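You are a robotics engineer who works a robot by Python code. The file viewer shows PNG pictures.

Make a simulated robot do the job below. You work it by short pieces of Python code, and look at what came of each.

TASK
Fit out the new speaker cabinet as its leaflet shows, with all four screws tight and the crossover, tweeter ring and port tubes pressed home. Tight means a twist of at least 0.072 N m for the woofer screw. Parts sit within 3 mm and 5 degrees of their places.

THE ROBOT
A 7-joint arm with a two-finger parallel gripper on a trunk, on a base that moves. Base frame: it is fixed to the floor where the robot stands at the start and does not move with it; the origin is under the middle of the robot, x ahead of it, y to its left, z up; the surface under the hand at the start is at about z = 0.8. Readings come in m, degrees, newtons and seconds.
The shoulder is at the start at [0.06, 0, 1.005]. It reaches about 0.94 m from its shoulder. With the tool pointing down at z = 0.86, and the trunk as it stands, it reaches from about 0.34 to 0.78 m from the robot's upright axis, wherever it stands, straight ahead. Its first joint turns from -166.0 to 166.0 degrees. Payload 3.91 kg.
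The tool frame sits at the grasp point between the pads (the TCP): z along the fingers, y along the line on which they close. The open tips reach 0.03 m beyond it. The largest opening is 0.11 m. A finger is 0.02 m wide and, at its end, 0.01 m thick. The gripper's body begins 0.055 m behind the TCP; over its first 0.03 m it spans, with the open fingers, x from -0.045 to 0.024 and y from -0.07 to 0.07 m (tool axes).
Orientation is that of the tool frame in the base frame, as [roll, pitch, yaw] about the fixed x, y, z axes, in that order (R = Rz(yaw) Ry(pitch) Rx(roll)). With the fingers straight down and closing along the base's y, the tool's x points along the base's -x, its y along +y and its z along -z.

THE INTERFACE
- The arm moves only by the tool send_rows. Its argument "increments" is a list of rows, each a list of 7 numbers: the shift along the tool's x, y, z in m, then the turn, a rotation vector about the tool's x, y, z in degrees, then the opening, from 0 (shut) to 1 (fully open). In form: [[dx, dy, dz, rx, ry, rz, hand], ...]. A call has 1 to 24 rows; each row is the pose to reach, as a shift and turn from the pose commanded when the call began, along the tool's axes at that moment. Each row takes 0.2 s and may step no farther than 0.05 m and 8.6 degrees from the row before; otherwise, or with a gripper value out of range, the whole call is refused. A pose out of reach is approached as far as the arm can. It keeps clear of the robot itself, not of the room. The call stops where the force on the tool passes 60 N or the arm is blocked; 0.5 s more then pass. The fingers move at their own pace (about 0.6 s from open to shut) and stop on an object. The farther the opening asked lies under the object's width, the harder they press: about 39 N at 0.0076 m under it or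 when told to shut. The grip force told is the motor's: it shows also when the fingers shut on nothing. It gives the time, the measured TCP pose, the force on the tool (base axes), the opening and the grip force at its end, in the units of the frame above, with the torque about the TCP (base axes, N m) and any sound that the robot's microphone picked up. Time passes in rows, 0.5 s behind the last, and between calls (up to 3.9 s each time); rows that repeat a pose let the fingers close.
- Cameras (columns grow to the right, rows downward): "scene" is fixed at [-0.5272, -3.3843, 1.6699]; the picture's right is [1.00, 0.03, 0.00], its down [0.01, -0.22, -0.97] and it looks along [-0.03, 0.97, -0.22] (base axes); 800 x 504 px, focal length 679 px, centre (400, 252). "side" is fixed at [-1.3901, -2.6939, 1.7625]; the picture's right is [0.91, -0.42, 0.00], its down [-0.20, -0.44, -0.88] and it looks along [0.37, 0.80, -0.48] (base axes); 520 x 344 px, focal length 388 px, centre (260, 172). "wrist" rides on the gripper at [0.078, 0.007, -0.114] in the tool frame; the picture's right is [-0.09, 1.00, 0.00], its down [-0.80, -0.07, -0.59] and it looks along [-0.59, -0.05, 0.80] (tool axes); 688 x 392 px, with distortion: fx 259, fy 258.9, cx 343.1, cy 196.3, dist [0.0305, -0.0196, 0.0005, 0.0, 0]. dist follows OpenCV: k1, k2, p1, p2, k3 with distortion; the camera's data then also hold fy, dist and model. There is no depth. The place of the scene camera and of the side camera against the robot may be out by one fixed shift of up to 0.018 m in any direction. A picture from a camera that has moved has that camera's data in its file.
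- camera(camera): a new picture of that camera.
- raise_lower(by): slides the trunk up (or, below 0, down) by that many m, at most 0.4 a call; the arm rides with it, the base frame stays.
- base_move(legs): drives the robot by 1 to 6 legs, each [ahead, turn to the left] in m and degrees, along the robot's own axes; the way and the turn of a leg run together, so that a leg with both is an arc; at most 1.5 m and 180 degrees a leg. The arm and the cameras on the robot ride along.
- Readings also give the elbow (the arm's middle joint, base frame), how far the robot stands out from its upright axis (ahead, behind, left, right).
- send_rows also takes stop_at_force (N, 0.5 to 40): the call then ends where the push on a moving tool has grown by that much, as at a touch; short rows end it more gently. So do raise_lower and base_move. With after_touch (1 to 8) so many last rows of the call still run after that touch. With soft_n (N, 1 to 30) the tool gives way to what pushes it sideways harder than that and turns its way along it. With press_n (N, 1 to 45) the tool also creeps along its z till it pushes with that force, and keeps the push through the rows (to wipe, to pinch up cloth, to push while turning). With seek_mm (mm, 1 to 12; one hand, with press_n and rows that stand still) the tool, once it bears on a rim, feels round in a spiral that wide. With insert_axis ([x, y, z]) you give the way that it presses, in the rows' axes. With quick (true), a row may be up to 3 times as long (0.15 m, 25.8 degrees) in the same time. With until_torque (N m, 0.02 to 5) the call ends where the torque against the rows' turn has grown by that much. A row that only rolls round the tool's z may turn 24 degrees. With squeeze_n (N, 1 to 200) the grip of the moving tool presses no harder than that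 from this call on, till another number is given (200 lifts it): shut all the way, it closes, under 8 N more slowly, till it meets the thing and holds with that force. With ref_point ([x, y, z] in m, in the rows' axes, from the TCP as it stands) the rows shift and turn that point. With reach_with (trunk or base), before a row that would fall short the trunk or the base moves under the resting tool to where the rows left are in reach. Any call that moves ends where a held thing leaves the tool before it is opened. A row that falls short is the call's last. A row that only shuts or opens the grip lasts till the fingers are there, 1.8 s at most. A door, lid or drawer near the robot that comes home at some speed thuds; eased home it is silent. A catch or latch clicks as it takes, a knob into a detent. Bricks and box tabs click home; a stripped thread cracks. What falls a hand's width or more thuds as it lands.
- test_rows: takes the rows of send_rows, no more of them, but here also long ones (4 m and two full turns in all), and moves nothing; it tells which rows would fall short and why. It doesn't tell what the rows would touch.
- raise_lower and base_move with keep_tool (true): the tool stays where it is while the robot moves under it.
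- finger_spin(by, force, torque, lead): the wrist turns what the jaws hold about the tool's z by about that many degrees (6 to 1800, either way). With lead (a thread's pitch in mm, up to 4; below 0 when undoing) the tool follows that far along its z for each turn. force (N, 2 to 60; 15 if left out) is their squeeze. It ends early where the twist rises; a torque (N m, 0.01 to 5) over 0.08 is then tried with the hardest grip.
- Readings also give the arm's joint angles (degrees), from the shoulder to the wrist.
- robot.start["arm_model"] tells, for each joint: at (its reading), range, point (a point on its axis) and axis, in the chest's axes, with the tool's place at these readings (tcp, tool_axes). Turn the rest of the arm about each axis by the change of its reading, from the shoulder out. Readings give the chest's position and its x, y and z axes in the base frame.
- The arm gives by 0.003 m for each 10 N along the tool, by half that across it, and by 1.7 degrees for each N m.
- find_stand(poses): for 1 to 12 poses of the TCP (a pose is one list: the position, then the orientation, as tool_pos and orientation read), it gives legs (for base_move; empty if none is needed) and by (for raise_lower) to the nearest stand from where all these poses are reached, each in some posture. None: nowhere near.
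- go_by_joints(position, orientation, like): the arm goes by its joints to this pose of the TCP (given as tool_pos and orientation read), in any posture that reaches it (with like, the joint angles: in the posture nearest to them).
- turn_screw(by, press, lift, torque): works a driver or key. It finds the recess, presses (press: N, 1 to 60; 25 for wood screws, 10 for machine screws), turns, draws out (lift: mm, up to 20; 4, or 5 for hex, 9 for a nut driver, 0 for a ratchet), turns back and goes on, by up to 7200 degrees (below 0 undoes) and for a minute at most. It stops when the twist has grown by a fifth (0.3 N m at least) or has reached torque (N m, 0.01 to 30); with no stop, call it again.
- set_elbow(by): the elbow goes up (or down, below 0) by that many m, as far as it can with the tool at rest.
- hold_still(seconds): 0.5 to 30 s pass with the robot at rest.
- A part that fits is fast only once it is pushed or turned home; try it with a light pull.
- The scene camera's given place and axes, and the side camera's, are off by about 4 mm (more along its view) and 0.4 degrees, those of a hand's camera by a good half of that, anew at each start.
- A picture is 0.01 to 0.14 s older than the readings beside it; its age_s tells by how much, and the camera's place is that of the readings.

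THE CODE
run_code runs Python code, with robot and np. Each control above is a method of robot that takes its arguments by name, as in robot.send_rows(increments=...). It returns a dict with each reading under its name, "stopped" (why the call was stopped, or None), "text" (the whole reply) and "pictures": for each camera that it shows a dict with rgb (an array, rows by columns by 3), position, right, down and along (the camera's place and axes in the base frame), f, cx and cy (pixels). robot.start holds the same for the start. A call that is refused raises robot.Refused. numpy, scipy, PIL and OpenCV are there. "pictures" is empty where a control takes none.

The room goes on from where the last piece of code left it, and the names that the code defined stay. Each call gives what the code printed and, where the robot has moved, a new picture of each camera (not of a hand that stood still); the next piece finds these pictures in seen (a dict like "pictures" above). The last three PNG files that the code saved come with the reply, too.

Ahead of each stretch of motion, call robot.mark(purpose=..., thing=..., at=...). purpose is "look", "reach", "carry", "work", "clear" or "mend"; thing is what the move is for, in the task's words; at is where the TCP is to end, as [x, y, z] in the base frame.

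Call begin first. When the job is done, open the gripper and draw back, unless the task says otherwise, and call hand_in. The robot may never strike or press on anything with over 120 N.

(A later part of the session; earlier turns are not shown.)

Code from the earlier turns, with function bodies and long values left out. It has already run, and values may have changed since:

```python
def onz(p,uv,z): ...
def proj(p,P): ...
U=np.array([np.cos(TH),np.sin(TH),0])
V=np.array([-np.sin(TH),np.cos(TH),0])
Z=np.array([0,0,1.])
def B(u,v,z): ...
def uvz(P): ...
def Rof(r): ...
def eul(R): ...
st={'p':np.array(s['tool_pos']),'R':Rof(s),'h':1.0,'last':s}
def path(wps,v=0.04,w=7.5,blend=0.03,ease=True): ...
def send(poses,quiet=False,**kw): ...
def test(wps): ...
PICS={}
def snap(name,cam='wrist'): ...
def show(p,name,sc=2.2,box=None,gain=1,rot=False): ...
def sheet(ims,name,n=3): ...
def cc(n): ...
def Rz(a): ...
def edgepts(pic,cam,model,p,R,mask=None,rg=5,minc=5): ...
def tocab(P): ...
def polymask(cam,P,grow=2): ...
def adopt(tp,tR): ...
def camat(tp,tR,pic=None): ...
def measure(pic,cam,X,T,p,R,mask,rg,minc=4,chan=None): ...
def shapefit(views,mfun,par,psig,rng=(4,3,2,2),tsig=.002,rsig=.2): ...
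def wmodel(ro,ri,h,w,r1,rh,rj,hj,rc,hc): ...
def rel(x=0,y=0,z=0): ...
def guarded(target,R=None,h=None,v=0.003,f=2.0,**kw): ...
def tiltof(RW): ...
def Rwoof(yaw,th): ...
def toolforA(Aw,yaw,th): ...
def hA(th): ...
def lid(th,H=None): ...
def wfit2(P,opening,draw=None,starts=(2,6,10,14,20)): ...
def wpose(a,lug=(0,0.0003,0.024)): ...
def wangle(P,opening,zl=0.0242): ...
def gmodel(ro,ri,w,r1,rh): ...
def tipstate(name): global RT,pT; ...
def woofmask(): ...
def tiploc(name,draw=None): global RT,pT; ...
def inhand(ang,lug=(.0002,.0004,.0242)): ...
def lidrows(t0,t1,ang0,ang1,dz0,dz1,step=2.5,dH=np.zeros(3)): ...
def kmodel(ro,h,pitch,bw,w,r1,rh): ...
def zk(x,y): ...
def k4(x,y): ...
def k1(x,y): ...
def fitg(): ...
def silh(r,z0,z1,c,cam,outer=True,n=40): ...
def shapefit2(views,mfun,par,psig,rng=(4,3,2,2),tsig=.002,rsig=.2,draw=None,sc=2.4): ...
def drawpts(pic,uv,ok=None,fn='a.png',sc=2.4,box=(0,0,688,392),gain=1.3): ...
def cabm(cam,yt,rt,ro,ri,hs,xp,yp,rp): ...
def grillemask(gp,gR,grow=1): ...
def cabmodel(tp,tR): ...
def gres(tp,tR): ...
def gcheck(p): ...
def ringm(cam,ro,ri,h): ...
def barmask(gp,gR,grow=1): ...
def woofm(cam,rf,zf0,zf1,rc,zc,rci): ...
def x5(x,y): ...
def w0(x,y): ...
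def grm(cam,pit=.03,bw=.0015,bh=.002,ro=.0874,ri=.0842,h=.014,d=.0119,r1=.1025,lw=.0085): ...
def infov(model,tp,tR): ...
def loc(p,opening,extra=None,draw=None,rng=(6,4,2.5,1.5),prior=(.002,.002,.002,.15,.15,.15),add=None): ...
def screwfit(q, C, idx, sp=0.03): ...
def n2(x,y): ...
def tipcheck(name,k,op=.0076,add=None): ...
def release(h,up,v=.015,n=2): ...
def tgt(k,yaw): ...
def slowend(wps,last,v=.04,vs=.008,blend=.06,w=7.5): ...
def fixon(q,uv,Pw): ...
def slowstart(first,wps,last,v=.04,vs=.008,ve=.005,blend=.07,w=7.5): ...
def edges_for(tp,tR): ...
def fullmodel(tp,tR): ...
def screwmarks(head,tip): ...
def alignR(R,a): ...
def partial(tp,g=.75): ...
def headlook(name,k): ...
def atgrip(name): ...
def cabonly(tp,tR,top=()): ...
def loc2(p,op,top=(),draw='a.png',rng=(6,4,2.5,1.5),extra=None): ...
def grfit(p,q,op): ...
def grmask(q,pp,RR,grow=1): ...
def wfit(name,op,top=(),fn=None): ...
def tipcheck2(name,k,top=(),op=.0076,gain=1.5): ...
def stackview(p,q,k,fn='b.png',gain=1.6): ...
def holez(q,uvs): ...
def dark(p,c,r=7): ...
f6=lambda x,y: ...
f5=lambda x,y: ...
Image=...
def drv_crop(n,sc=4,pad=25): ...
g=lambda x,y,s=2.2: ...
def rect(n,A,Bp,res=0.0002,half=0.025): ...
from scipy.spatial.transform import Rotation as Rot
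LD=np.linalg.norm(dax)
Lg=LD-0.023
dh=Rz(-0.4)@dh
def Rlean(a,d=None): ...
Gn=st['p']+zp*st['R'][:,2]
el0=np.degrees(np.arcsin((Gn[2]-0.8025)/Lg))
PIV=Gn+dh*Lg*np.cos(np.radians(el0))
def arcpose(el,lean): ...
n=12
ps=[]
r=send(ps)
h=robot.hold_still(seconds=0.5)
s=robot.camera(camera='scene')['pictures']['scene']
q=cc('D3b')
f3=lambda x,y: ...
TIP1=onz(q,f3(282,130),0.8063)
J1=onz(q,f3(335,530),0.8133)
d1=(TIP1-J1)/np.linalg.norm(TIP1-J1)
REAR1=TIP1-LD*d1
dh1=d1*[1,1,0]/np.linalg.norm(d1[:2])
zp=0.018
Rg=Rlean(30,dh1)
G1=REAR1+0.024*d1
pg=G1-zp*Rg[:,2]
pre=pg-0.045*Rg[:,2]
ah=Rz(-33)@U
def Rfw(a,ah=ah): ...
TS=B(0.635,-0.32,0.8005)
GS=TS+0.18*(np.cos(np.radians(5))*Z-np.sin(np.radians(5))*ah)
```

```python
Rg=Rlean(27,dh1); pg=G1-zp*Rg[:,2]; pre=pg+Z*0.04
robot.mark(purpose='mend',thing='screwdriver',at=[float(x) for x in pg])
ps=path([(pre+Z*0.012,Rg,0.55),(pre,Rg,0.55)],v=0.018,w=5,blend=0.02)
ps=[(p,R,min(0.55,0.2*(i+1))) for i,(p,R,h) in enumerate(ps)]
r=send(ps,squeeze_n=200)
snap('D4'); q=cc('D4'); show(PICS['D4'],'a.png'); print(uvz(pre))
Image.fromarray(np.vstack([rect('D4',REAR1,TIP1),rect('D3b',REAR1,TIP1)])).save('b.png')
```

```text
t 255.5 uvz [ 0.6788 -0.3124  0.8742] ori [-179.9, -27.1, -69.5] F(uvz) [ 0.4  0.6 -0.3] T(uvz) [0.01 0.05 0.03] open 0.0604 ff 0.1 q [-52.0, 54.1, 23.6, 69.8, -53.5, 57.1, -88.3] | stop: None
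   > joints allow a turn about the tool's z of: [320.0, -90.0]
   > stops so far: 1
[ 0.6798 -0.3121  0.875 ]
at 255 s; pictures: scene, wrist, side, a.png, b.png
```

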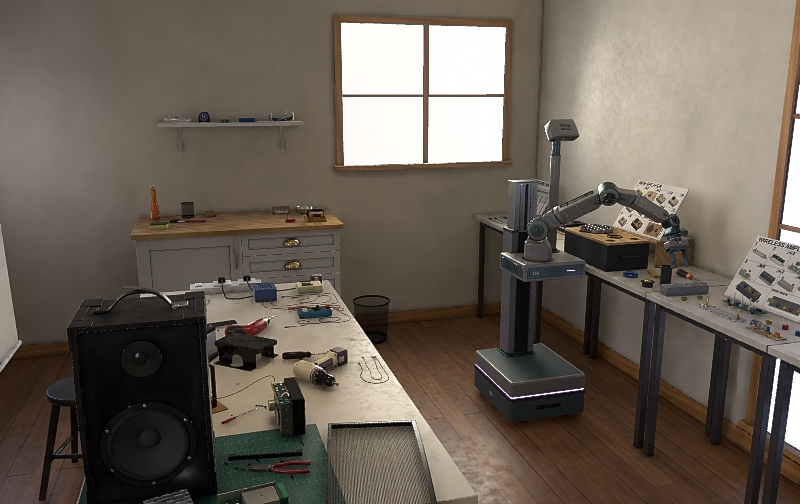

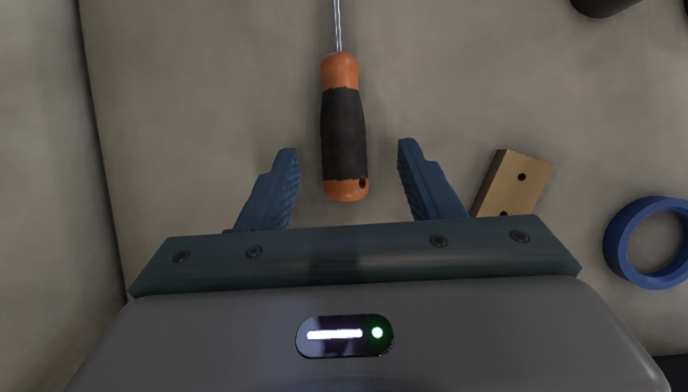

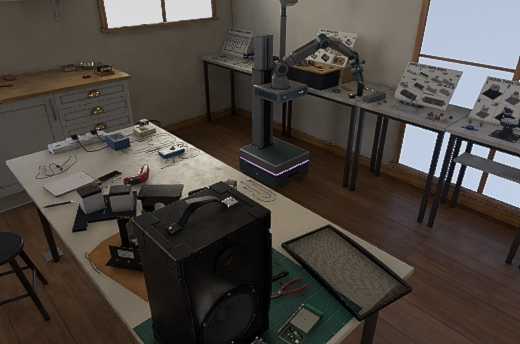

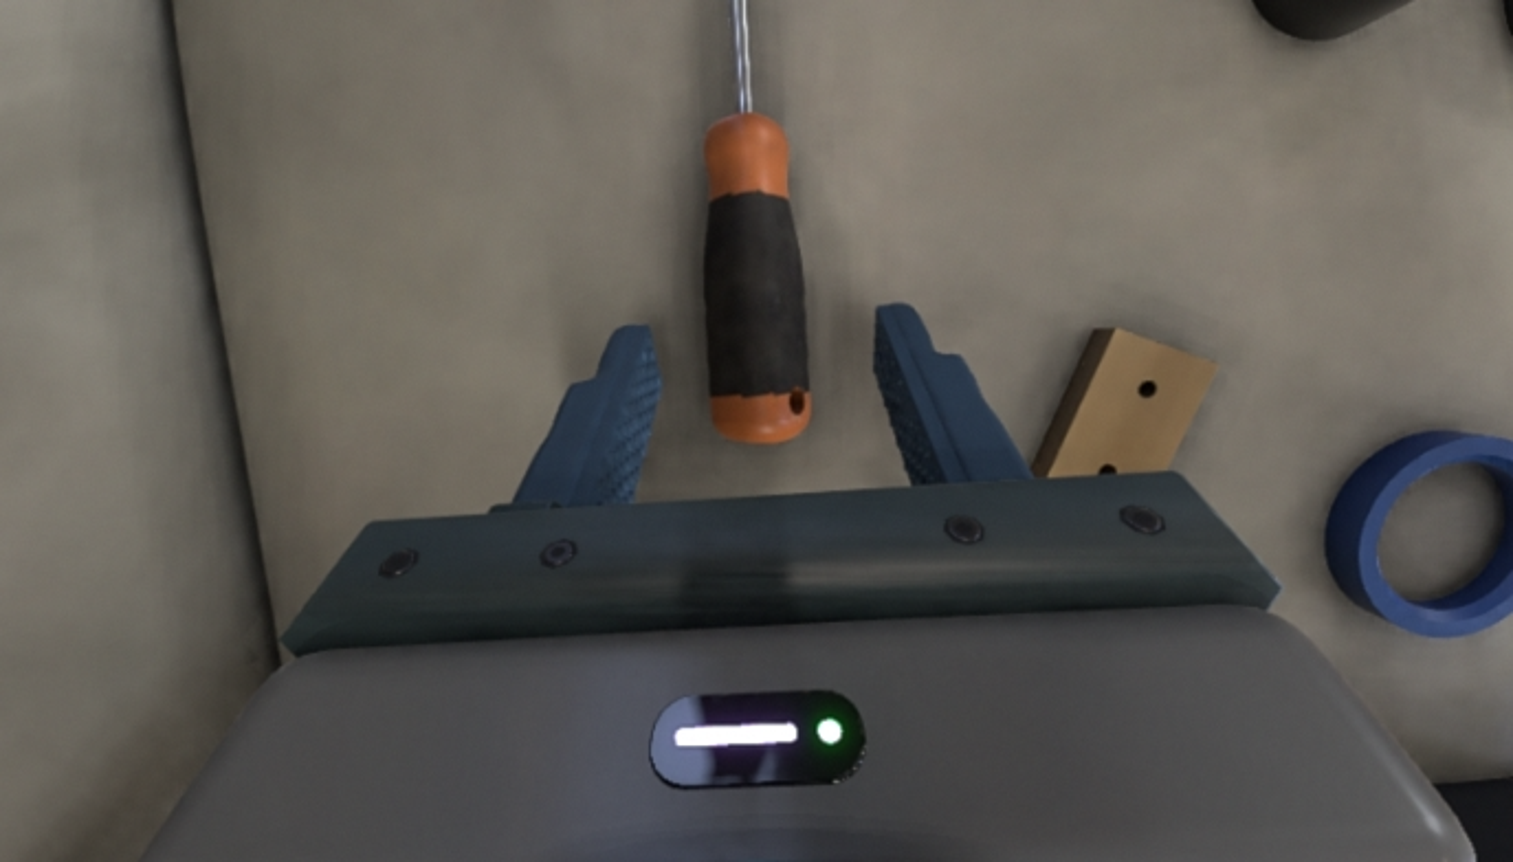

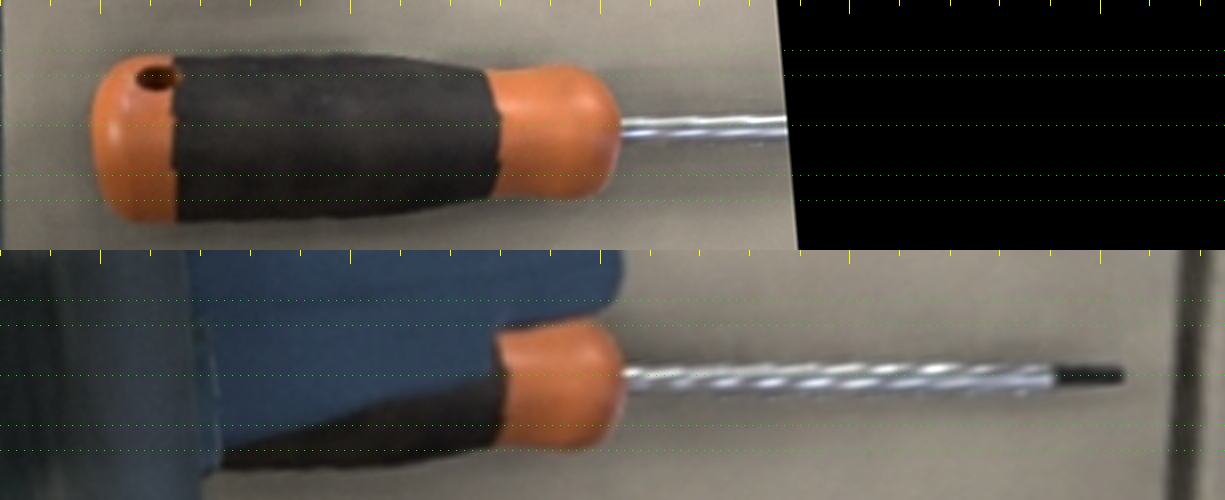

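```python
adopt(np.array(r['tool_pos']),Rof(r))
REAR1=REAR1+0.0027*U+0.001*V; J1b=J1+0.0006*U
d1=(J1b-REAR1)/np.linalg.norm(J1b-REAR1); dh1=d1*[1,1,0]/np.linalg.norm(d1[:2])
Rg=Rlean(27,dh1); G1=REAR1+0.025*d1; pg=G1-zp*Rg[:,2]; print(uvz(pg))
robot.mark(purpose='mend',thing='screwdriver',at=[float(x) for x in pg])
ps=path([(pg,Rg,0.42)],v=0.012); ps+=[(ps[-1][0],ps[-1][1],0.0)]
r=send(ps,squeeze_n=18)
snap('D5'); q=cc('D5'); show(PICS['D5'],'a.png')
Image.fromarray(np.vstack([rect('D5',REAR1,REAR1+LD*d1)])).save('b.png')
```

```text
[ 0.6822 -0.3121  0.8349]
t 257.7 uvz [ 0.6827 -0.3107  0.836 ] ori [179.7, -27.1, -70.3] F(uvz) [-0.1  0.9 -0.4] T(uvz) [ 0.02  0.04 -0.05] open 0.033 ff 14.8 q [-53.4, 57.7, 22.0, 68.8, -54.7, 55.4, -85.4] | stop: None
   > joints allow a turn about the tool's z of: [310.0, -90.0]
   > stops so far: 1
at 258 s; pictures: scene, wrist, side, a.png, b.png
```

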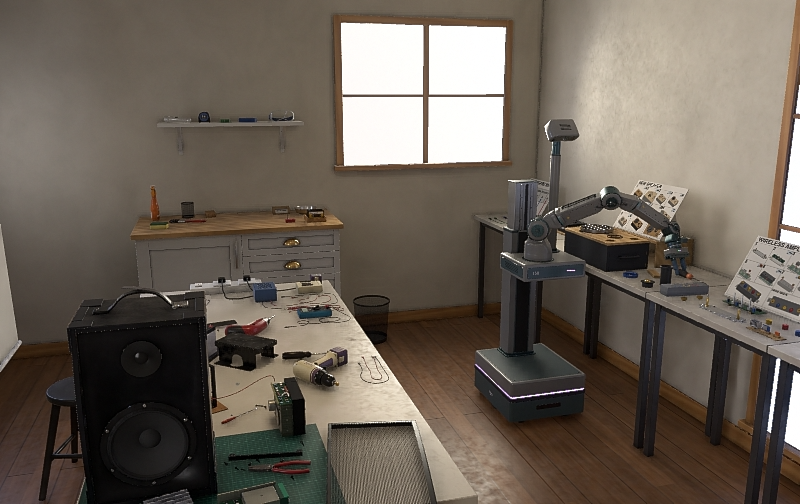

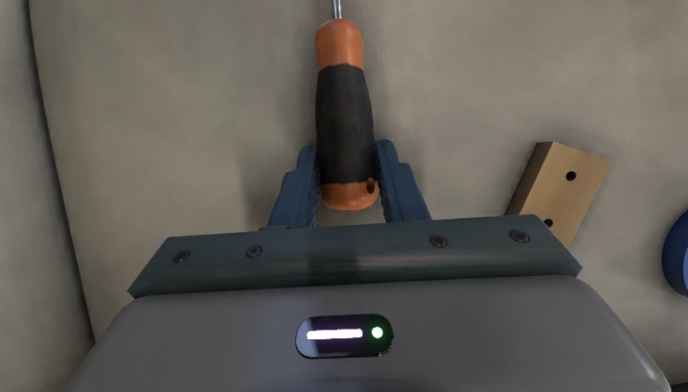

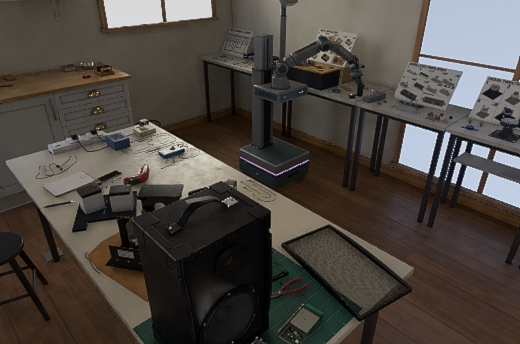

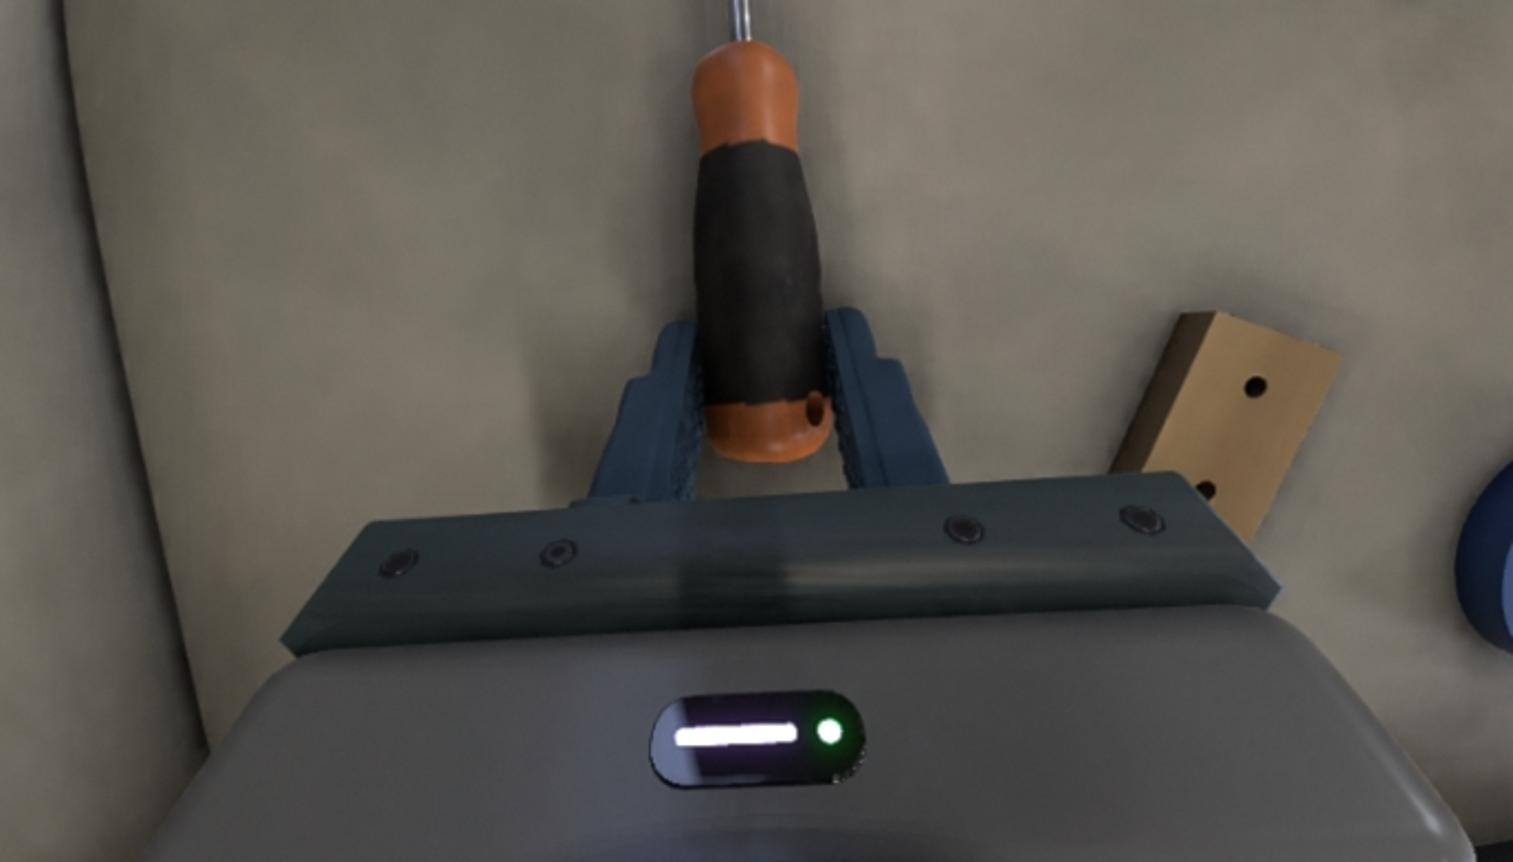

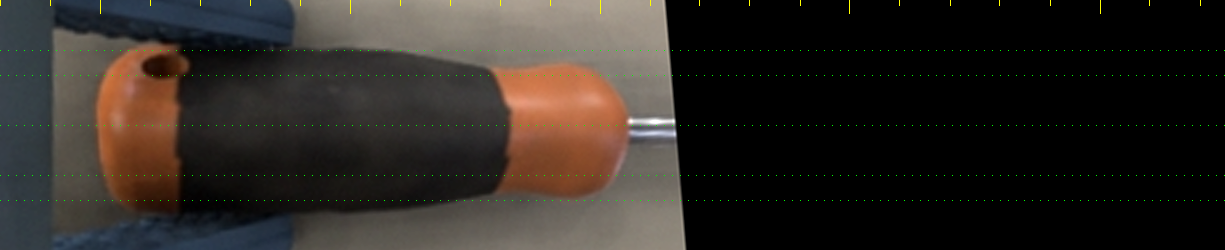

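```python
from scipy.optimize import least_squares
from scipy.ndimage import map_coordinates, gaussian_filter
from PIL import ImageDraw
PROF=np.array([(0,0.004),(0.001,0.0085),(0.0025,0.012),(0.005,0.0148),(0.009,0.0165),(0.03,0.0165),(0.05,0.0164),(0.06,0.0155),(0.07,0.0139),(0.08,0.0126),(0.085,0.0127),(0.094,0.0135),(0.099,0.012),(0.103,0.008),(0.105,0.0025),(0.106,0.0024),(0.191,0.0024),(0.2,0.002),(0.205,0.0006)])
camT=camat(np.zeros(3),np.eye(3),PICS['D5'])
def drvaxis(par):
    x0,th,s0,y0,ps=par   # axis passes (x0,y0,0.018) at s=s0; th: lean toward +x, ps: toward +y (deg)
    d=np.array([np.sin(np.radians(th))*np.cos(np.radians(ps)),np.sin(np.radians(ps)),np.cos(np.radians(th))*np.cos(np.radians(ps))])
    return np.array([x0,y0,0.018])-s0*d,d
def drvmask(par,cam,ss=4):
    A,d=drvaxis(par); e1=np.cross([0,1,0],d); e1/=np.linalg.norm(e1); e2=np.cross(d,e1)
    import cv2
    m=np.zeros((392*ss,688*ss),np.uint8); a=np.linspace(0,2*np.pi,48,endpoint=False); prev=None
    for s,rr in PROF:
        c=proj(cam,A+s*d+rr*(np.outer(np.cos(a),e1)+np.outer(np.sin(a),e2)))
        if prev is not None:
            hull=cv2.convexHull(((np.vstack([prev,c])+0.5)*ss*16-8).astype(np.int32)); cv2.fillConvexPoly(m,hull,255,shift=4)
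        prev=c
    return m
def drvdraw(name,par,fn='a.png',box=(270,0,430,230),sc=5):
    import cv2
    im=np.array(Image.fromarray(PICS[name]['rgb']).resize((688*sc,392*sc),Image.BICUBIC)); im=np.clip(im*1.4,0,255).astype(np.uint8)
    m=drvmask(par,camT,sc); cs,_=cv2.findContours(m,cv2.RETR_EXTERNAL,cv2.CHAIN_APPROX_NONE)
    for c in cs: 
        for p in c[::5,0]: im[p[1],p[0]]=(0,255,0)
    A,d=drvaxis(par); e1=np.cross([0,1,0],d); e1/=np.linalg.norm(e1); e2=np.cross(d,e1); a=np.linspace(-1.5,1.5,25)
    for s in (0.0155,0.0795,0.191):
        rr=np.interp(s,*PROF.T); c=proj(camT,A+s*d+rr*(np.outer(np.cos(a),e1)+np.outer(np.sin(a),e2)))
        for p in ((c+0.5)*sc).astype(int):
            if 0<=p[1]<im.shape[0]-1 and 0<=p[0]<im.shape[1]-1: im[p[1]:p[1]+2,p[0]:p[0]+2]=(0,255,255)
    o=Image.fromarray(im[box[1]*sc:box[3]*sc,box[0]*sc:box[2]*sc])
    if fn: o.save(fn)
    return o
tp,tR=np.array(r['tool_pos']),Rof(r)
print(tR.T@(REAR1+0.025*d1-tp),tR.T@d1)
par=[0.0,59,0.024,0,0]; drvdraw('D5',par)
A_,d_=drvaxis(par); tipT=A_+0.205*d_; print(tipT)
TS=B(0.635,-0.32,0.8005)
Rs=Rfw(64); pS=TS+Z*0.02-Rs@tipT
W1=(st['p']+Z*0.12-0.02*U,Rz(-20)@Rlean(8,dh1),0.0)
ps=path([(st['p']+Z*0.035,st['R'],0.0),W1,(pS+Z*0.012,Rs,0.0),(pS,Rs,0.0)],v=0.03,w=7.5,blend=0.04)
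print(len(ps))
for p,R,h in ps: print(uvz(p).round(3),uvz(p+R@tipT).round(3),uvz(p+R@np.array([0.1,0,-0.114])).round(3))
```

```text
[0.0008 0.0005 0.0196] [0.8564 0.0012 0.5163]
[0.1551 0.     0.1112]
23
[ 0.682 -0.312  0.85 ] [ 0.689 -0.501  0.821] [ 0.684 -0.349  0.996]
[ 0.681 -0.312  0.869] [ 0.683 -0.5    0.836] [ 0.681 -0.353  1.015]
[ 0.676 -0.312  0.895] [ 0.662 -0.496  0.845] [ 0.67  -0.366  1.037]
[ 0.671 -0.312  0.918] [ 0.641 -0.489  0.852] [ 0.657 -0.377  1.055]
[ 0.669 -0.312  0.926] [ 0.624 -0.479  0.845] [ 0.647 -0.387  1.056]
[ 0.666 -0.312  0.934] [ 0.61  -0.469  0.841] [ 0.631 -0.391  1.058]
[ 0.663 -0.312  0.942] [ 0.601 -0.46   0.839] [ 0.611 -0.391  1.06 ]
[ 0.66  -0.311  0.949] [ 0.593 -0.451  0.837] [ 0.591 -0.388  1.061]
[ 0.656 -0.311  0.957] [ 0.586 -0.44   0.835] [ 0.572 -0.383  1.06 ]
[ 0.652 -0.31   0.964] [ 0.581 -0.43   0.833] [ 0.553 -0.377  1.057]
[ 0.648 -0.31   0.971] [ 0.576 -0.418  0.831] [ 0.536 -0.369  1.054]
[ 0.643 -0.309  0.978] [ 0.574 -0.407  0.829] [ 0.52  -0.359  1.05 ]
[ 0.638 -0.308  0.984] [ 0.572 -0.395  0.828] [ 0.505 -0.348  1.045]
[ 0.634 -0.307  0.989] [ 0.574 -0.384  0.825] [ 0.494 -0.336  1.037]
[ 0.629 -0.306  0.995] [ 0.576 -0.373  0.824] [ 0.483 -0.323  1.031]
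[ 0.624 -0.305  1.001] [ 0.578 -0.362  0.825] [ 0.474 -0.309  1.025]
[ 0.619 -0.305  1.006] [ 0.583 -0.352  0.825] [ 0.468 -0.295  1.018]
[ 0.616 -0.304  1.01 ] [ 0.59  -0.343  0.825] [ 0.466 -0.28   1.01 ]
[ 0.613 -0.303  1.013] [ 0.599 -0.336  0.826] [ 0.466 -0.266  1.002]
[ 0.61  -0.303  1.015] [ 0.609 -0.329  0.826] [ 0.469 -0.251  0.994]
[ 0.609 -0.303  1.016] [ 0.621 -0.324  0.826] [ 0.476 -0.237  0.985]
[ 0.608 -0.303  1.015] [ 0.634 -0.32   0.827] [ 0.485 -0.224  0.976]
[ 0.608 -0.303  1.009] [ 0.635 -0.32   0.82 ] [ 0.486 -0.223  0.969]
at 258 s; pictures: a.png
```

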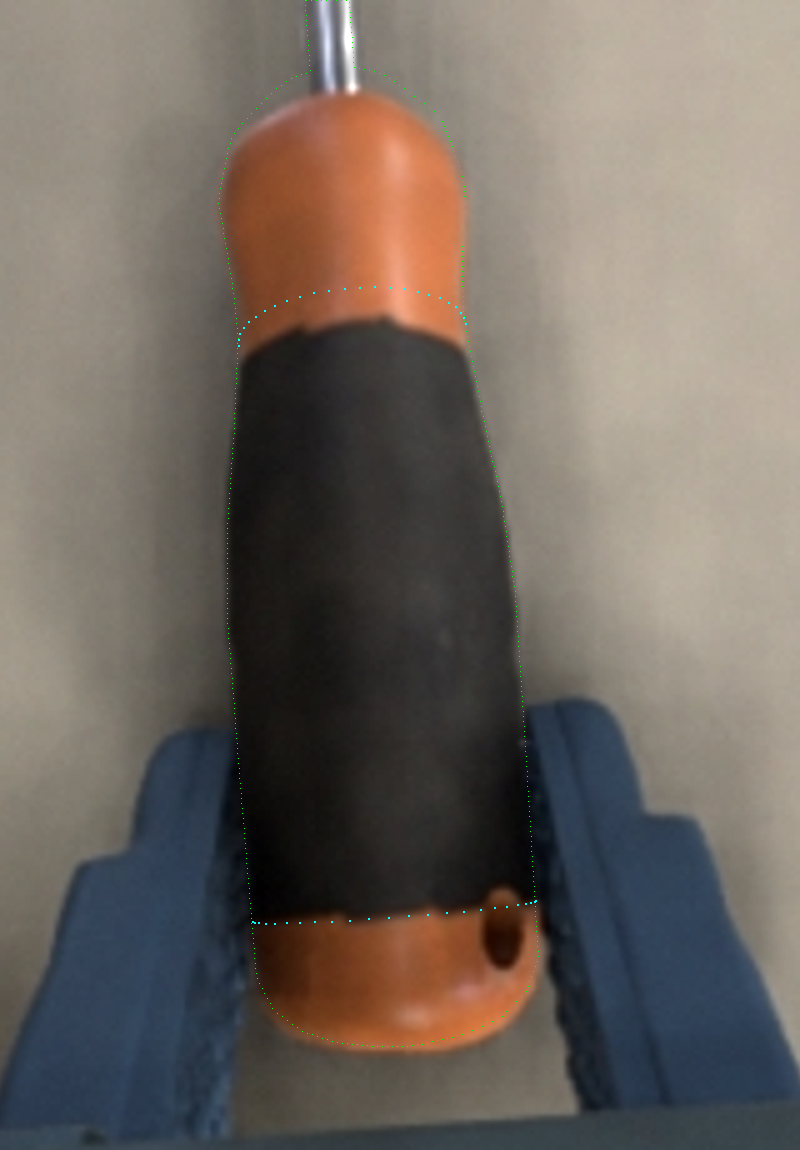

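```python
adopt(tp,tR)
W1=(st['p']+Z*0.135-0.02*U,Rz(-20)@Rlean(8,dh1),0.0)
ps=path([(st['p']+Z*0.035,st['R'],0.0),W1,(pS+Z*0.02,Rs,0.0),(pS,Rs,0.0)],v=0.03,w=7.8,blend=0.04)
print(len(ps))
robot.mark(purpose='carry',thing='screwdriver',at=[float(x) for x in pS])
r=send(ps)
snap('D6'); drvdraw('D6',par)
s=robot.camera(camera='scene')['pictures']['scene']; show(s,'b.png',sc=8,box=(600,190,740,310),gain=1.3)
```

```text
22
t 262.5 uvz [ 0.6076 -0.3043  1.0076] ori [179.8, 64.4, 164.2] F(uvz) [-0.   0.9 -0.4] T(uvz) [ 0.    0.01 -0.02] open 0.0332 ff 18.8 q [-28.3, 26.4, 31.9, 116.4, 15.8, -25.2, -26.2] | stop: None
   > joints allow a turn about the tool's z of: [310.0, -310.0]
   > stops so far: 1
at 263 s; pictures: scene, wrist, side, a.png, b.png
```

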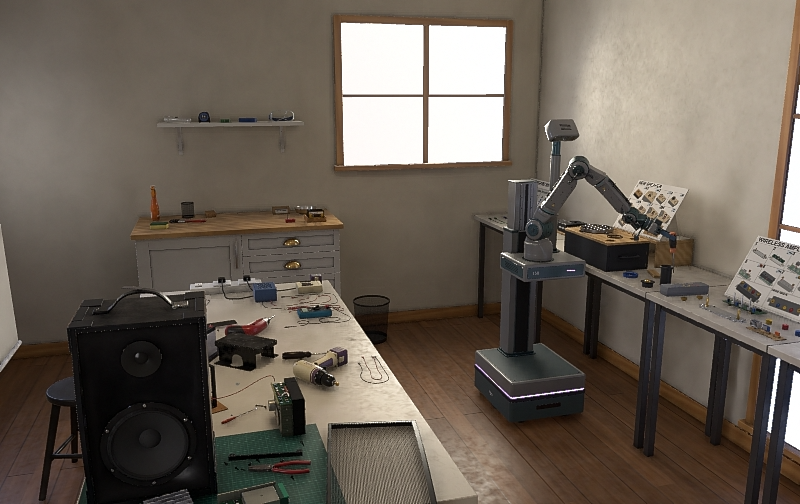

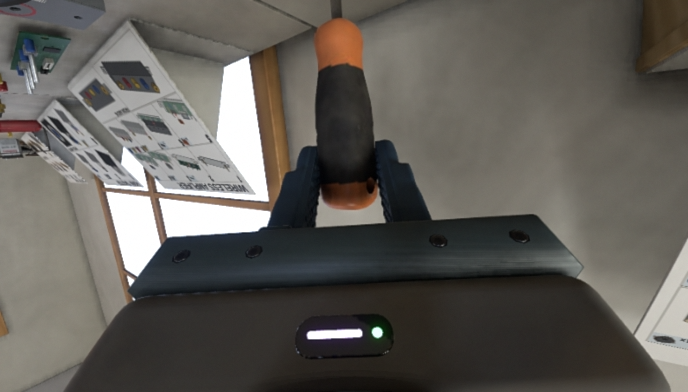

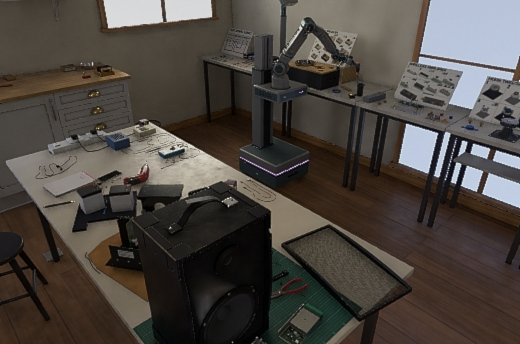

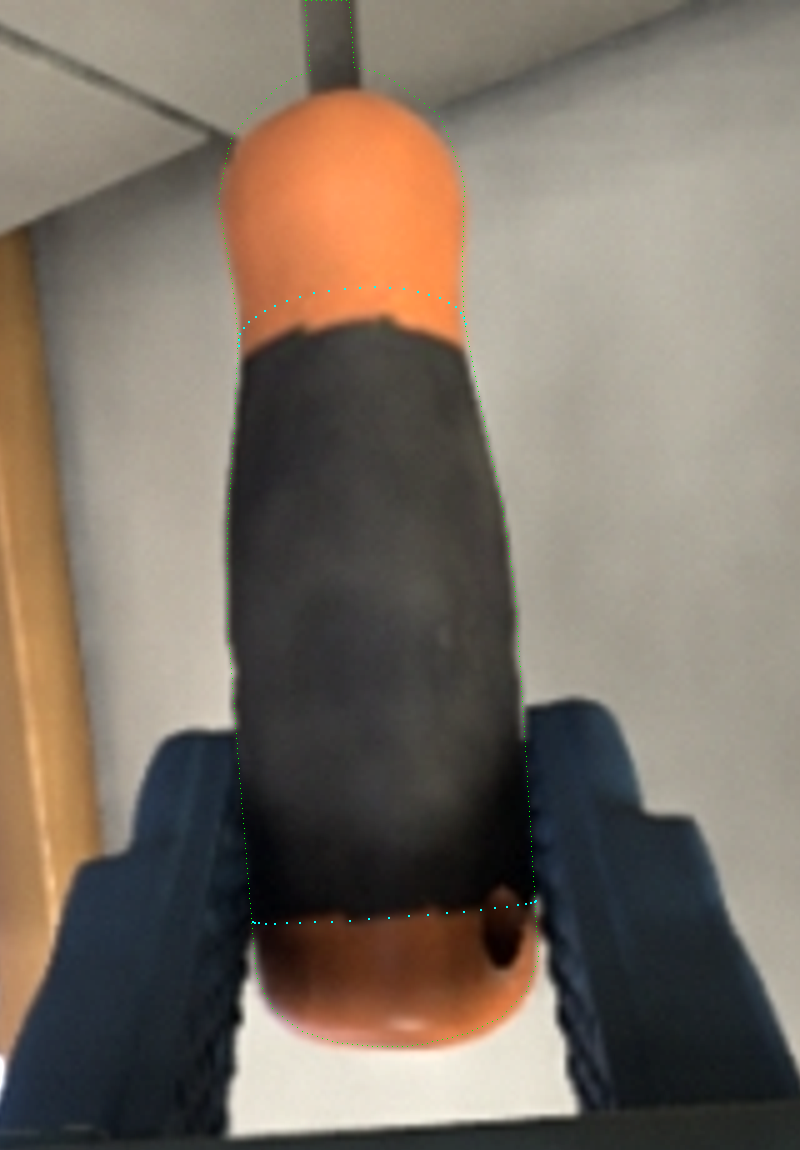

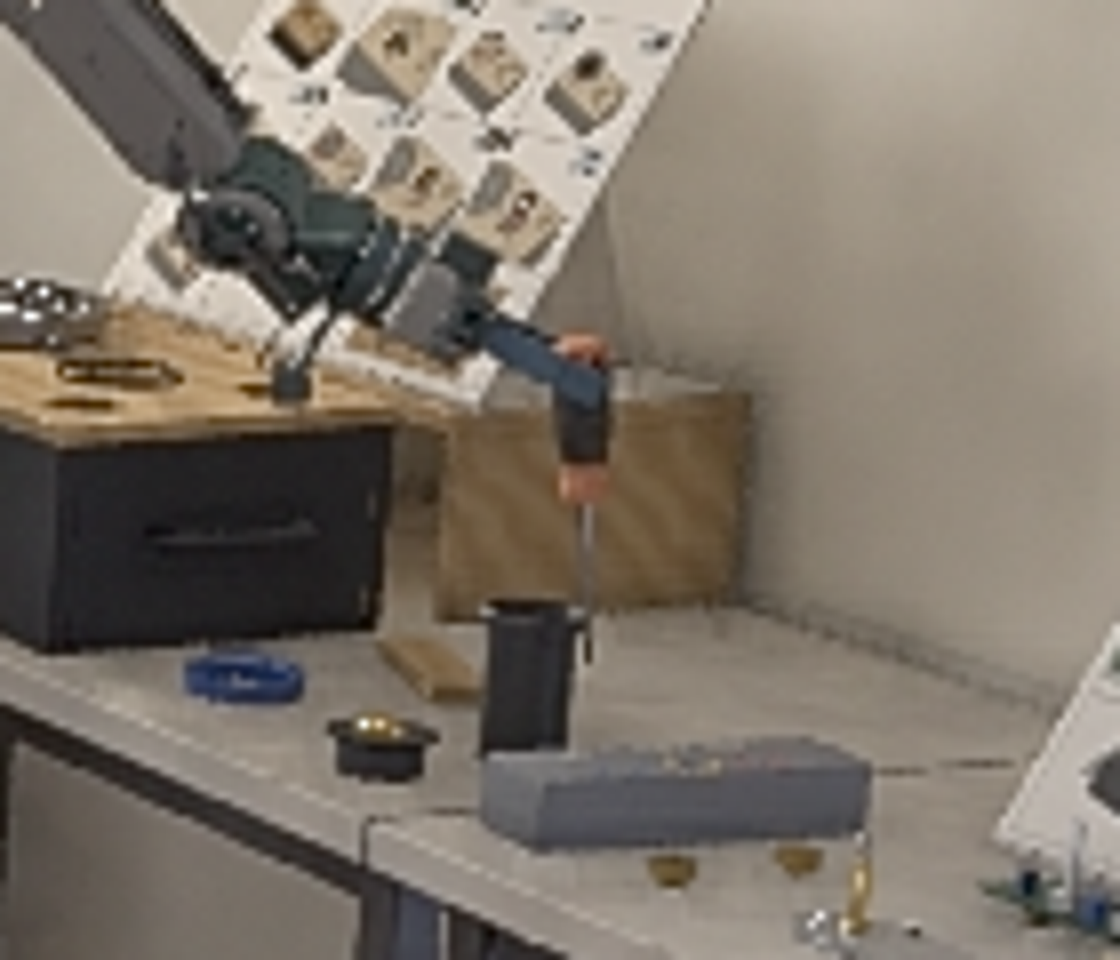

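```python
robot.mark(purpose='work',thing='screwdriver',at=[float(x) for x in st['p']-Z*0.02])
r=guarded(st['p']-Z*0.028,v=0.005,f=2.0)
print('tip by model',uvz(np.array(r['tool_pos'])+Rof(r)@tipT))
def pivot(deg,piv=(0,0,0.0185),step=4.5,press=5,dirw=None):
    piv=np.array(piv); p0,R0=st['p'].copy(),st['R'].copy(); G=p0+R0@piv
    n=int(np.ceil(abs(deg)/step)); ps=[]
    for i in range(1,n+1):
        R=R0@Rot.from_rotvec([0,np.radians(deg*i/n),0]).as_matrix(); ps.append((G-R@piv,R,0.0))
    ax=R0.T@(-Z if dirw is None else dirw)
    rr=send(ps,press_n=press,insert_axis=[float(x) for x in ax]); print(rr['text'].split('stops so far')[-1])
    return rr
if r['stopped']:
    PT=np.array(r['tool_pos'])+Rof(r)@tipT
    r=pivot(36)
    snap('D7'); drvdraw('D7',[0,23,0.024,0,0])
    s=robot.camera(camera='scene')['pictures']['scene']; show(s,'b.png',sc=8,box=(600,190,740,310),gain=1.3)
    print('tip in tool if it stayed',Rof(r).T@(PT-np.array(r['tool_pos'])))
```

```text
t 264.3 uvz [ 0.6079 -0.3029  0.9875] ori [179.7, 64.3, 163.7] F(uvz) [ 0.4 -0.   0.7] T(uvz) [-0.06 -0.06  0.01] open 0.0332 ff 18.7 q [-29.2, 28.8, 31.4, 117.1, 15.5, -28.4, -26.3] | stop: stopped in row 6: the force on the tool changed by as much as was asked; the commanded pose now lies on the row's line, as far along as the tool got
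   > joints allow a turn about the tool's z of: [310.0, -310.0]
   > stops so far: 1
   > stopped in row 6: the force on the tool changed by as much as was asked; the commanded pose now lies on the row's line, as far along as the tool got
tip by model [ 0.6357 -0.3206  0.7995]
t 266.4 uvz [ 0.6141 -0.3052  0.9943] ori [179.1, 28.5, 163.9] F(uvz) [1.6 1.3 8.7] T(uvz) [ 0.09 -0.29  0.05] open 0.0323 ff 17.7 q [-73.6, 30.5, -26.3, 92.4, 27.9, 33.6, -22.2] | stop: None
   > joints allow a turn about the tool's z of: [220.0, -210.0]
   > stops so far: 1
: 1
tip in tool if it stayed [ 0.0697 -0.0039  0.1838]
at 266 s; pictures: scene, wrist, side, a.png, b.png
```

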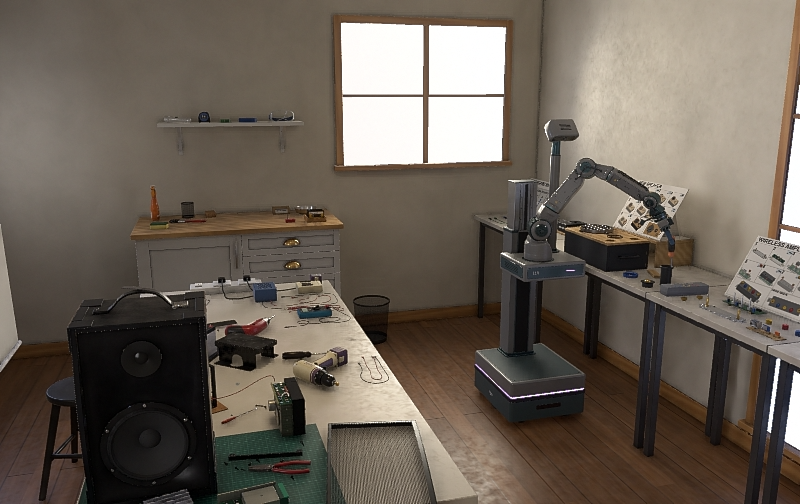

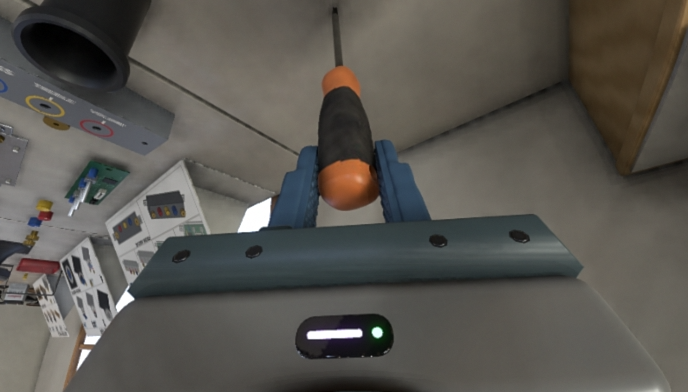

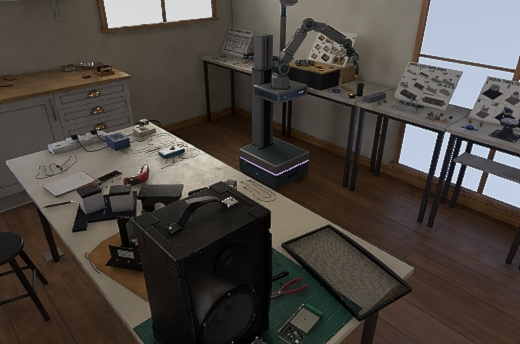

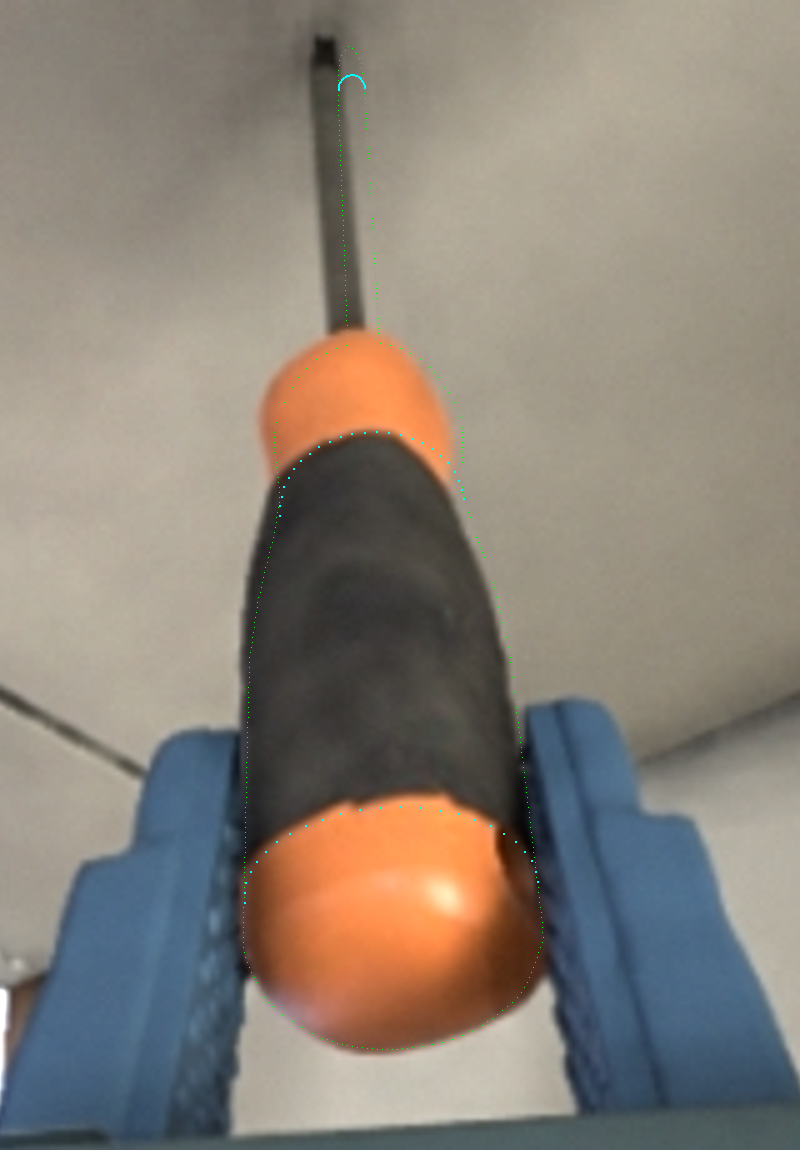

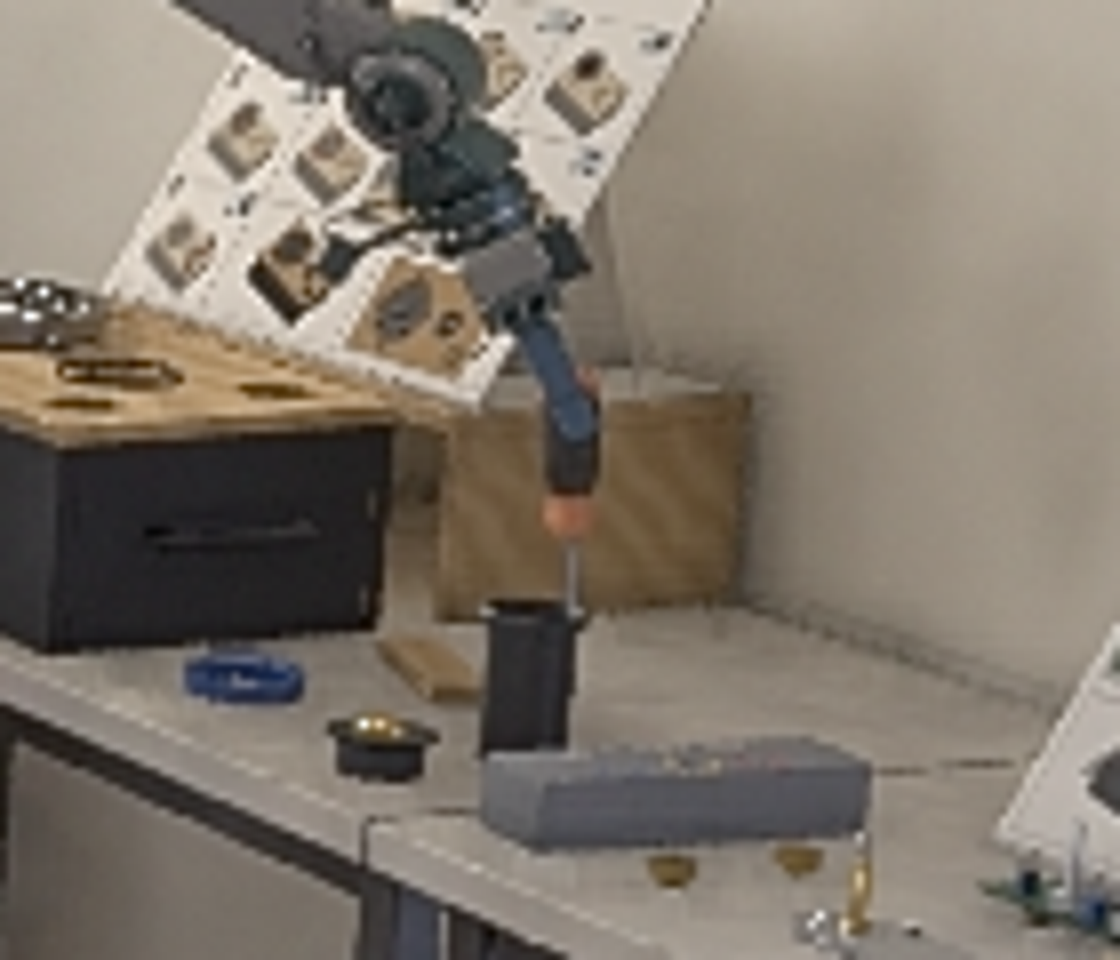

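```python
import cv2
S1,S2,S3=0.0155,0.0770,0.190
PROF=np.array([(0,0.004),(0.001,0.0085),(0.0025,0.012),(0.005,0.0148),(0.009,0.0165),(0.03,0.0165),(0.048,0.0164),(0.058,0.0155),(0.068,0.0139),(0.078,0.0126),(0.083,0.0127),(0.092,0.0135),(0.097,0.012),(0.101,0.008),(0.103,0.0025),(0.104,0.0024),(0.190,0.0024),(0.199,0.002),(0.204,0.0008)])
def drvcurves(par,cam=None):
    """silhouette points and ring borders (tool frame) with image-space normals"""
    cam=camT if cam is None else cam
    A,d=drvaxis(par); C=cam['position']; out=[]
    ss=np.concatenate([np.linspace(0.0005,0.009,10),np.linspace(0.04,0.1025,30),np.linspace(0.11,0.198,14)])
    for s in ss:
        rr=np.interp(s,*PROF.T); dr=(np.interp(s+4e-4,*PROF.T)-np.interp(s-4e-4,*PROF.T))/8e-4
        w=C-(A+s*d); wa=w@d; wp=w-wa*d; L=np.linalg.norm(wp); e1=wp/L; e2=np.cross(d,e1)
        c=(rr+dr*wa)/L
        if abs(c)>=0.999: continue
        for sg in (1,-1):
            e=c*e1+sg*np.sqrt(1-c*c)*e2; out.append((A+s*d+rr*e,e-dr*d,0))
    for s in (S1,S2):
        rr=np.interp(s,*PROF.T); w=C-(A+s*d); wp=w-(w@d)*d; e1=wp/np.linalg.norm(wp); e2=np.cross(d,e1)
        for a in np.linspace(-0.9,0.6,7): out.append((A+s*d+rr*(np.cos(a)*e1+np.sin(a)*e2),d,1))
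    return out
def drvfit(name,par,tippx=None,bench=None,rng=(6,4,2.5,2),verbose=True):
    im=gaussian_filter(PICS[name]['rgb'].astype(float),(0.6,0.6,0)); par=np.array(par,float); sc=np.array([1e-3,1,1e-3,1e-3,1])
    for rg in rng:
        cur=drvcurves(par); A,d=drvaxis(par); m=drvmask(par,camT,4); md=cv2.distanceTransform((m>0).astype(np.uint8),cv2.DIST_L2,3)/4
        obs=[]
        for P,N,k in cur:
            uv=proj(camT,P); n=proj(camT,P+1e-4*N/np.linalg.norm(N))-uv; n/=np.linalg.norm(n)
            if not(2<uv[1]<214): continue
            if k==0 and md[int((uv[1]+.5)*4),int((uv[0]+.5)*4)]>0.8: continue
            rq=rg if (P-A)@d<0.105 else min(rg,2.2)
            t=np.arange(-rq,rq+.01,0.25); pts=uv+t[:,None]*n
            f=lambda o:np.stack([map_coordinates(im[...,c],(pts+o*n)[:,::-1].T,order=1) for c in range(3)],1)
            gm=np.linalg.norm(f(0.5)-f(-0.5),axis=1); i=gm.argmax()
            if gm[i]<6 or i in(0,len(t)-1): continue
            e1=np.cross([0,1,0],d); e1/=np.linalg.norm(e1); e2=np.cross(d,e1)
            obs.append((np.array([(P-A)@d,(P-A)@e1,(P-A)@e2]),pts[i],n))
        L=np.array([o[0] for o in obs]); Q=np.array([o[1] for o in obs]); Nn=np.array([o[2] for o in obs])
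        def res(x):
            A,d=drvaxis(x*sc); e1=np.cross([0,1,0],d); e1/=np.linalg.norm(e1); e2=np.cross(d,e1)
            o=list(((proj(camT,A+L@np.array([d,e1,e2]))-Q)*Nn).sum(1))
            if tippx is not None: o+=list(3*(proj(camT,A+0.204*d)-tippx))
            if bench is not None: o.append(2000*((bench[0]+bench[1]@(A+0.204*d))[2]-bench[2]))
            return np.array(o)
        so=least_squares(res,par/sc,loss='soft_l1',f_scale=0.7); par=so.x*sc
    A,d=drvaxis(par)
    if verbose: print(name,'x0 %.1f mm th %.2f s0 %.1f y0 %.1f ps %.2f'%tuple(par/sc),'n',len(obs),'rms %.2f'%np.sqrt(np.mean(so.fun**2)),'tip',(A+0.204*d).round(4))
    return par
p6=drvfit('D6',[0,59,0.024,0,0])
tp,tR=np.array(r['tool_pos']),Rof(r)
fc=lambda x,y:np.array([270+x/5-0.4,y/5-0.4])
p7=drvfit('D7',[0,23,0.024,0,-1.4],tippx=fc(324,37))
p7b=drvfit('D7',p7,tippx=fc(324,37),bench=(tp,tR,0.8))
print(tR.T@(onz(cc('D7'),fc(324,37),0.8)-tp))
sheet([drvdraw('D6',p6,None,sc=4),drvdraw('D7',p7b,None,sc=4)],'a.png',2)
print(uvz(st['p']),uvz(tp),eul(st['R']))
```

```text
D6 x0 1.9 mm th 58.41 s0 25.9 y0 0.1 ps -0.15 n 91 rms 0.70 tip [ 0.1536 -0.0004  0.1113]
D7 x0 3.0 mm th 23.28 s0 26.8 y0 -0.5 ps -1.29 n 101 rms 0.69 tip [ 0.073  -0.0044  0.1807]
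D7 x0 2.5 mm th 23.38 s0 26.1 y0 -0.4 ps -1.32 n 101 rms 0.67 tip [ 0.0731 -0.0045  0.1812]
[ 0.0712 -0.0058  0.1823]
Traceback (most recent call last):
  File "code181", line 53, in <module>
    sheet([drvdraw('D6',p6,None,sc=4),drvdraw('D7',p7b,None,sc=4)],'a.png',2)
    ~~~~~^^^^^^^^^^^^^^^^^^^^^^^^^^^^^^^^^^^^^^^^^^^^^^^^^^^^^^^^^^^^^^^^^^^^
  File "code13", line 17, in sheet
    h=max(i.shape[0] for i in ims);w=max(i.shape[1] for i in ims)
  File "code13", line 17, in <genexpr>
    h=max(i.shape[0] for i in ims);w=max(i.shape[1] for i in ims)
          ^^^^^^^
AttributeError: 'Image' object has no attribute 'shape'. Did you mean: 'save'?
at 266 s; pictures: none, as the robot has not moved
```

```python
adopt(tp,tR)
A,d=drvaxis(p7b); piv=np.array([p7b[0],0,0.018]); G=tp+tR@piv; PT=onz(cc('D7'),fc(324,37),0.8)*0.5+0.5*(tp+tR@(A+0.204*d))
zf=(PT-G)/np.linalg.norm(PT-G); xf=tR[:,0]-zf*(tR[:,0]@zf); xf/=np.linalg.norm(xf); Rf=np.column_stack([xf,np.cross(zf,xf),zf])
rv=Rot.from_matrix(tR.T@Rf).as_rotvec(); print(np.degrees(rv),eul(Rf))
n=6; ps=[]
for i in range(1,n+1):
    R=tR@Rot.from_rotvec(rv*[0,0.33,0.7,0.95,1.35,1][0]+rv*[0.18,0.38,0.58,0.76,0.9,1][i-1]).as_matrix(); ps.append((G-R@piv,R,0.0))
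robot.mark(purpose='work',thing='screwdriver',at=[float(x) for x in ps[-1][0]])
r=send(ps,press_n=6,insert_axis=[float(x) for x in tR.T@(-Z)])
snap('D8'); tp,tR=np.array(r['tool_pos']),Rof(r)
print('tip in tool if it stayed',tR.T@(PT-tp))
p8=drvfit('D8',[0.002,0,0.027,0,0]); drvdraw('D8',p8,box=(290,70,410,230),sc=7)
s=robot.camera(camera='scene')['pictures']['scene']; show(s,'b.png',sc=8,box=(600,190,740,310),gain=1.3)
```

```text
[ 1.7664 23.0222  0.3598] [-179.2138    5.4784  163.5501]
t 268.3 uvz [ 0.6204 -0.3093  0.9946] ori [-179.2, 5.3, 163.6] F(uvz) [0.9 1.6 5.6] T(uvz) [ 0.14 -0.25  0.03] open 0.0308 ff 16.2 q [-71.5, 43.1, -29.2, 67.5, 20.7, 69.0, -12.2] | stop: None
   > joints allow a turn about the tool's z of: [200.0, -180.0]
   > stops so far: 1
tip in tool if it stayed [0.0021 0.0005 0.1952]
D8 x0 2.7 mm th 0.39 s0 22.7 y0 -1.3 ps -0.30 n 69 rms 0.67 tip [ 0.0039 -0.0023  0.1993]
at 268 s; pictures: scene, wrist, side, a.png, b.png
```

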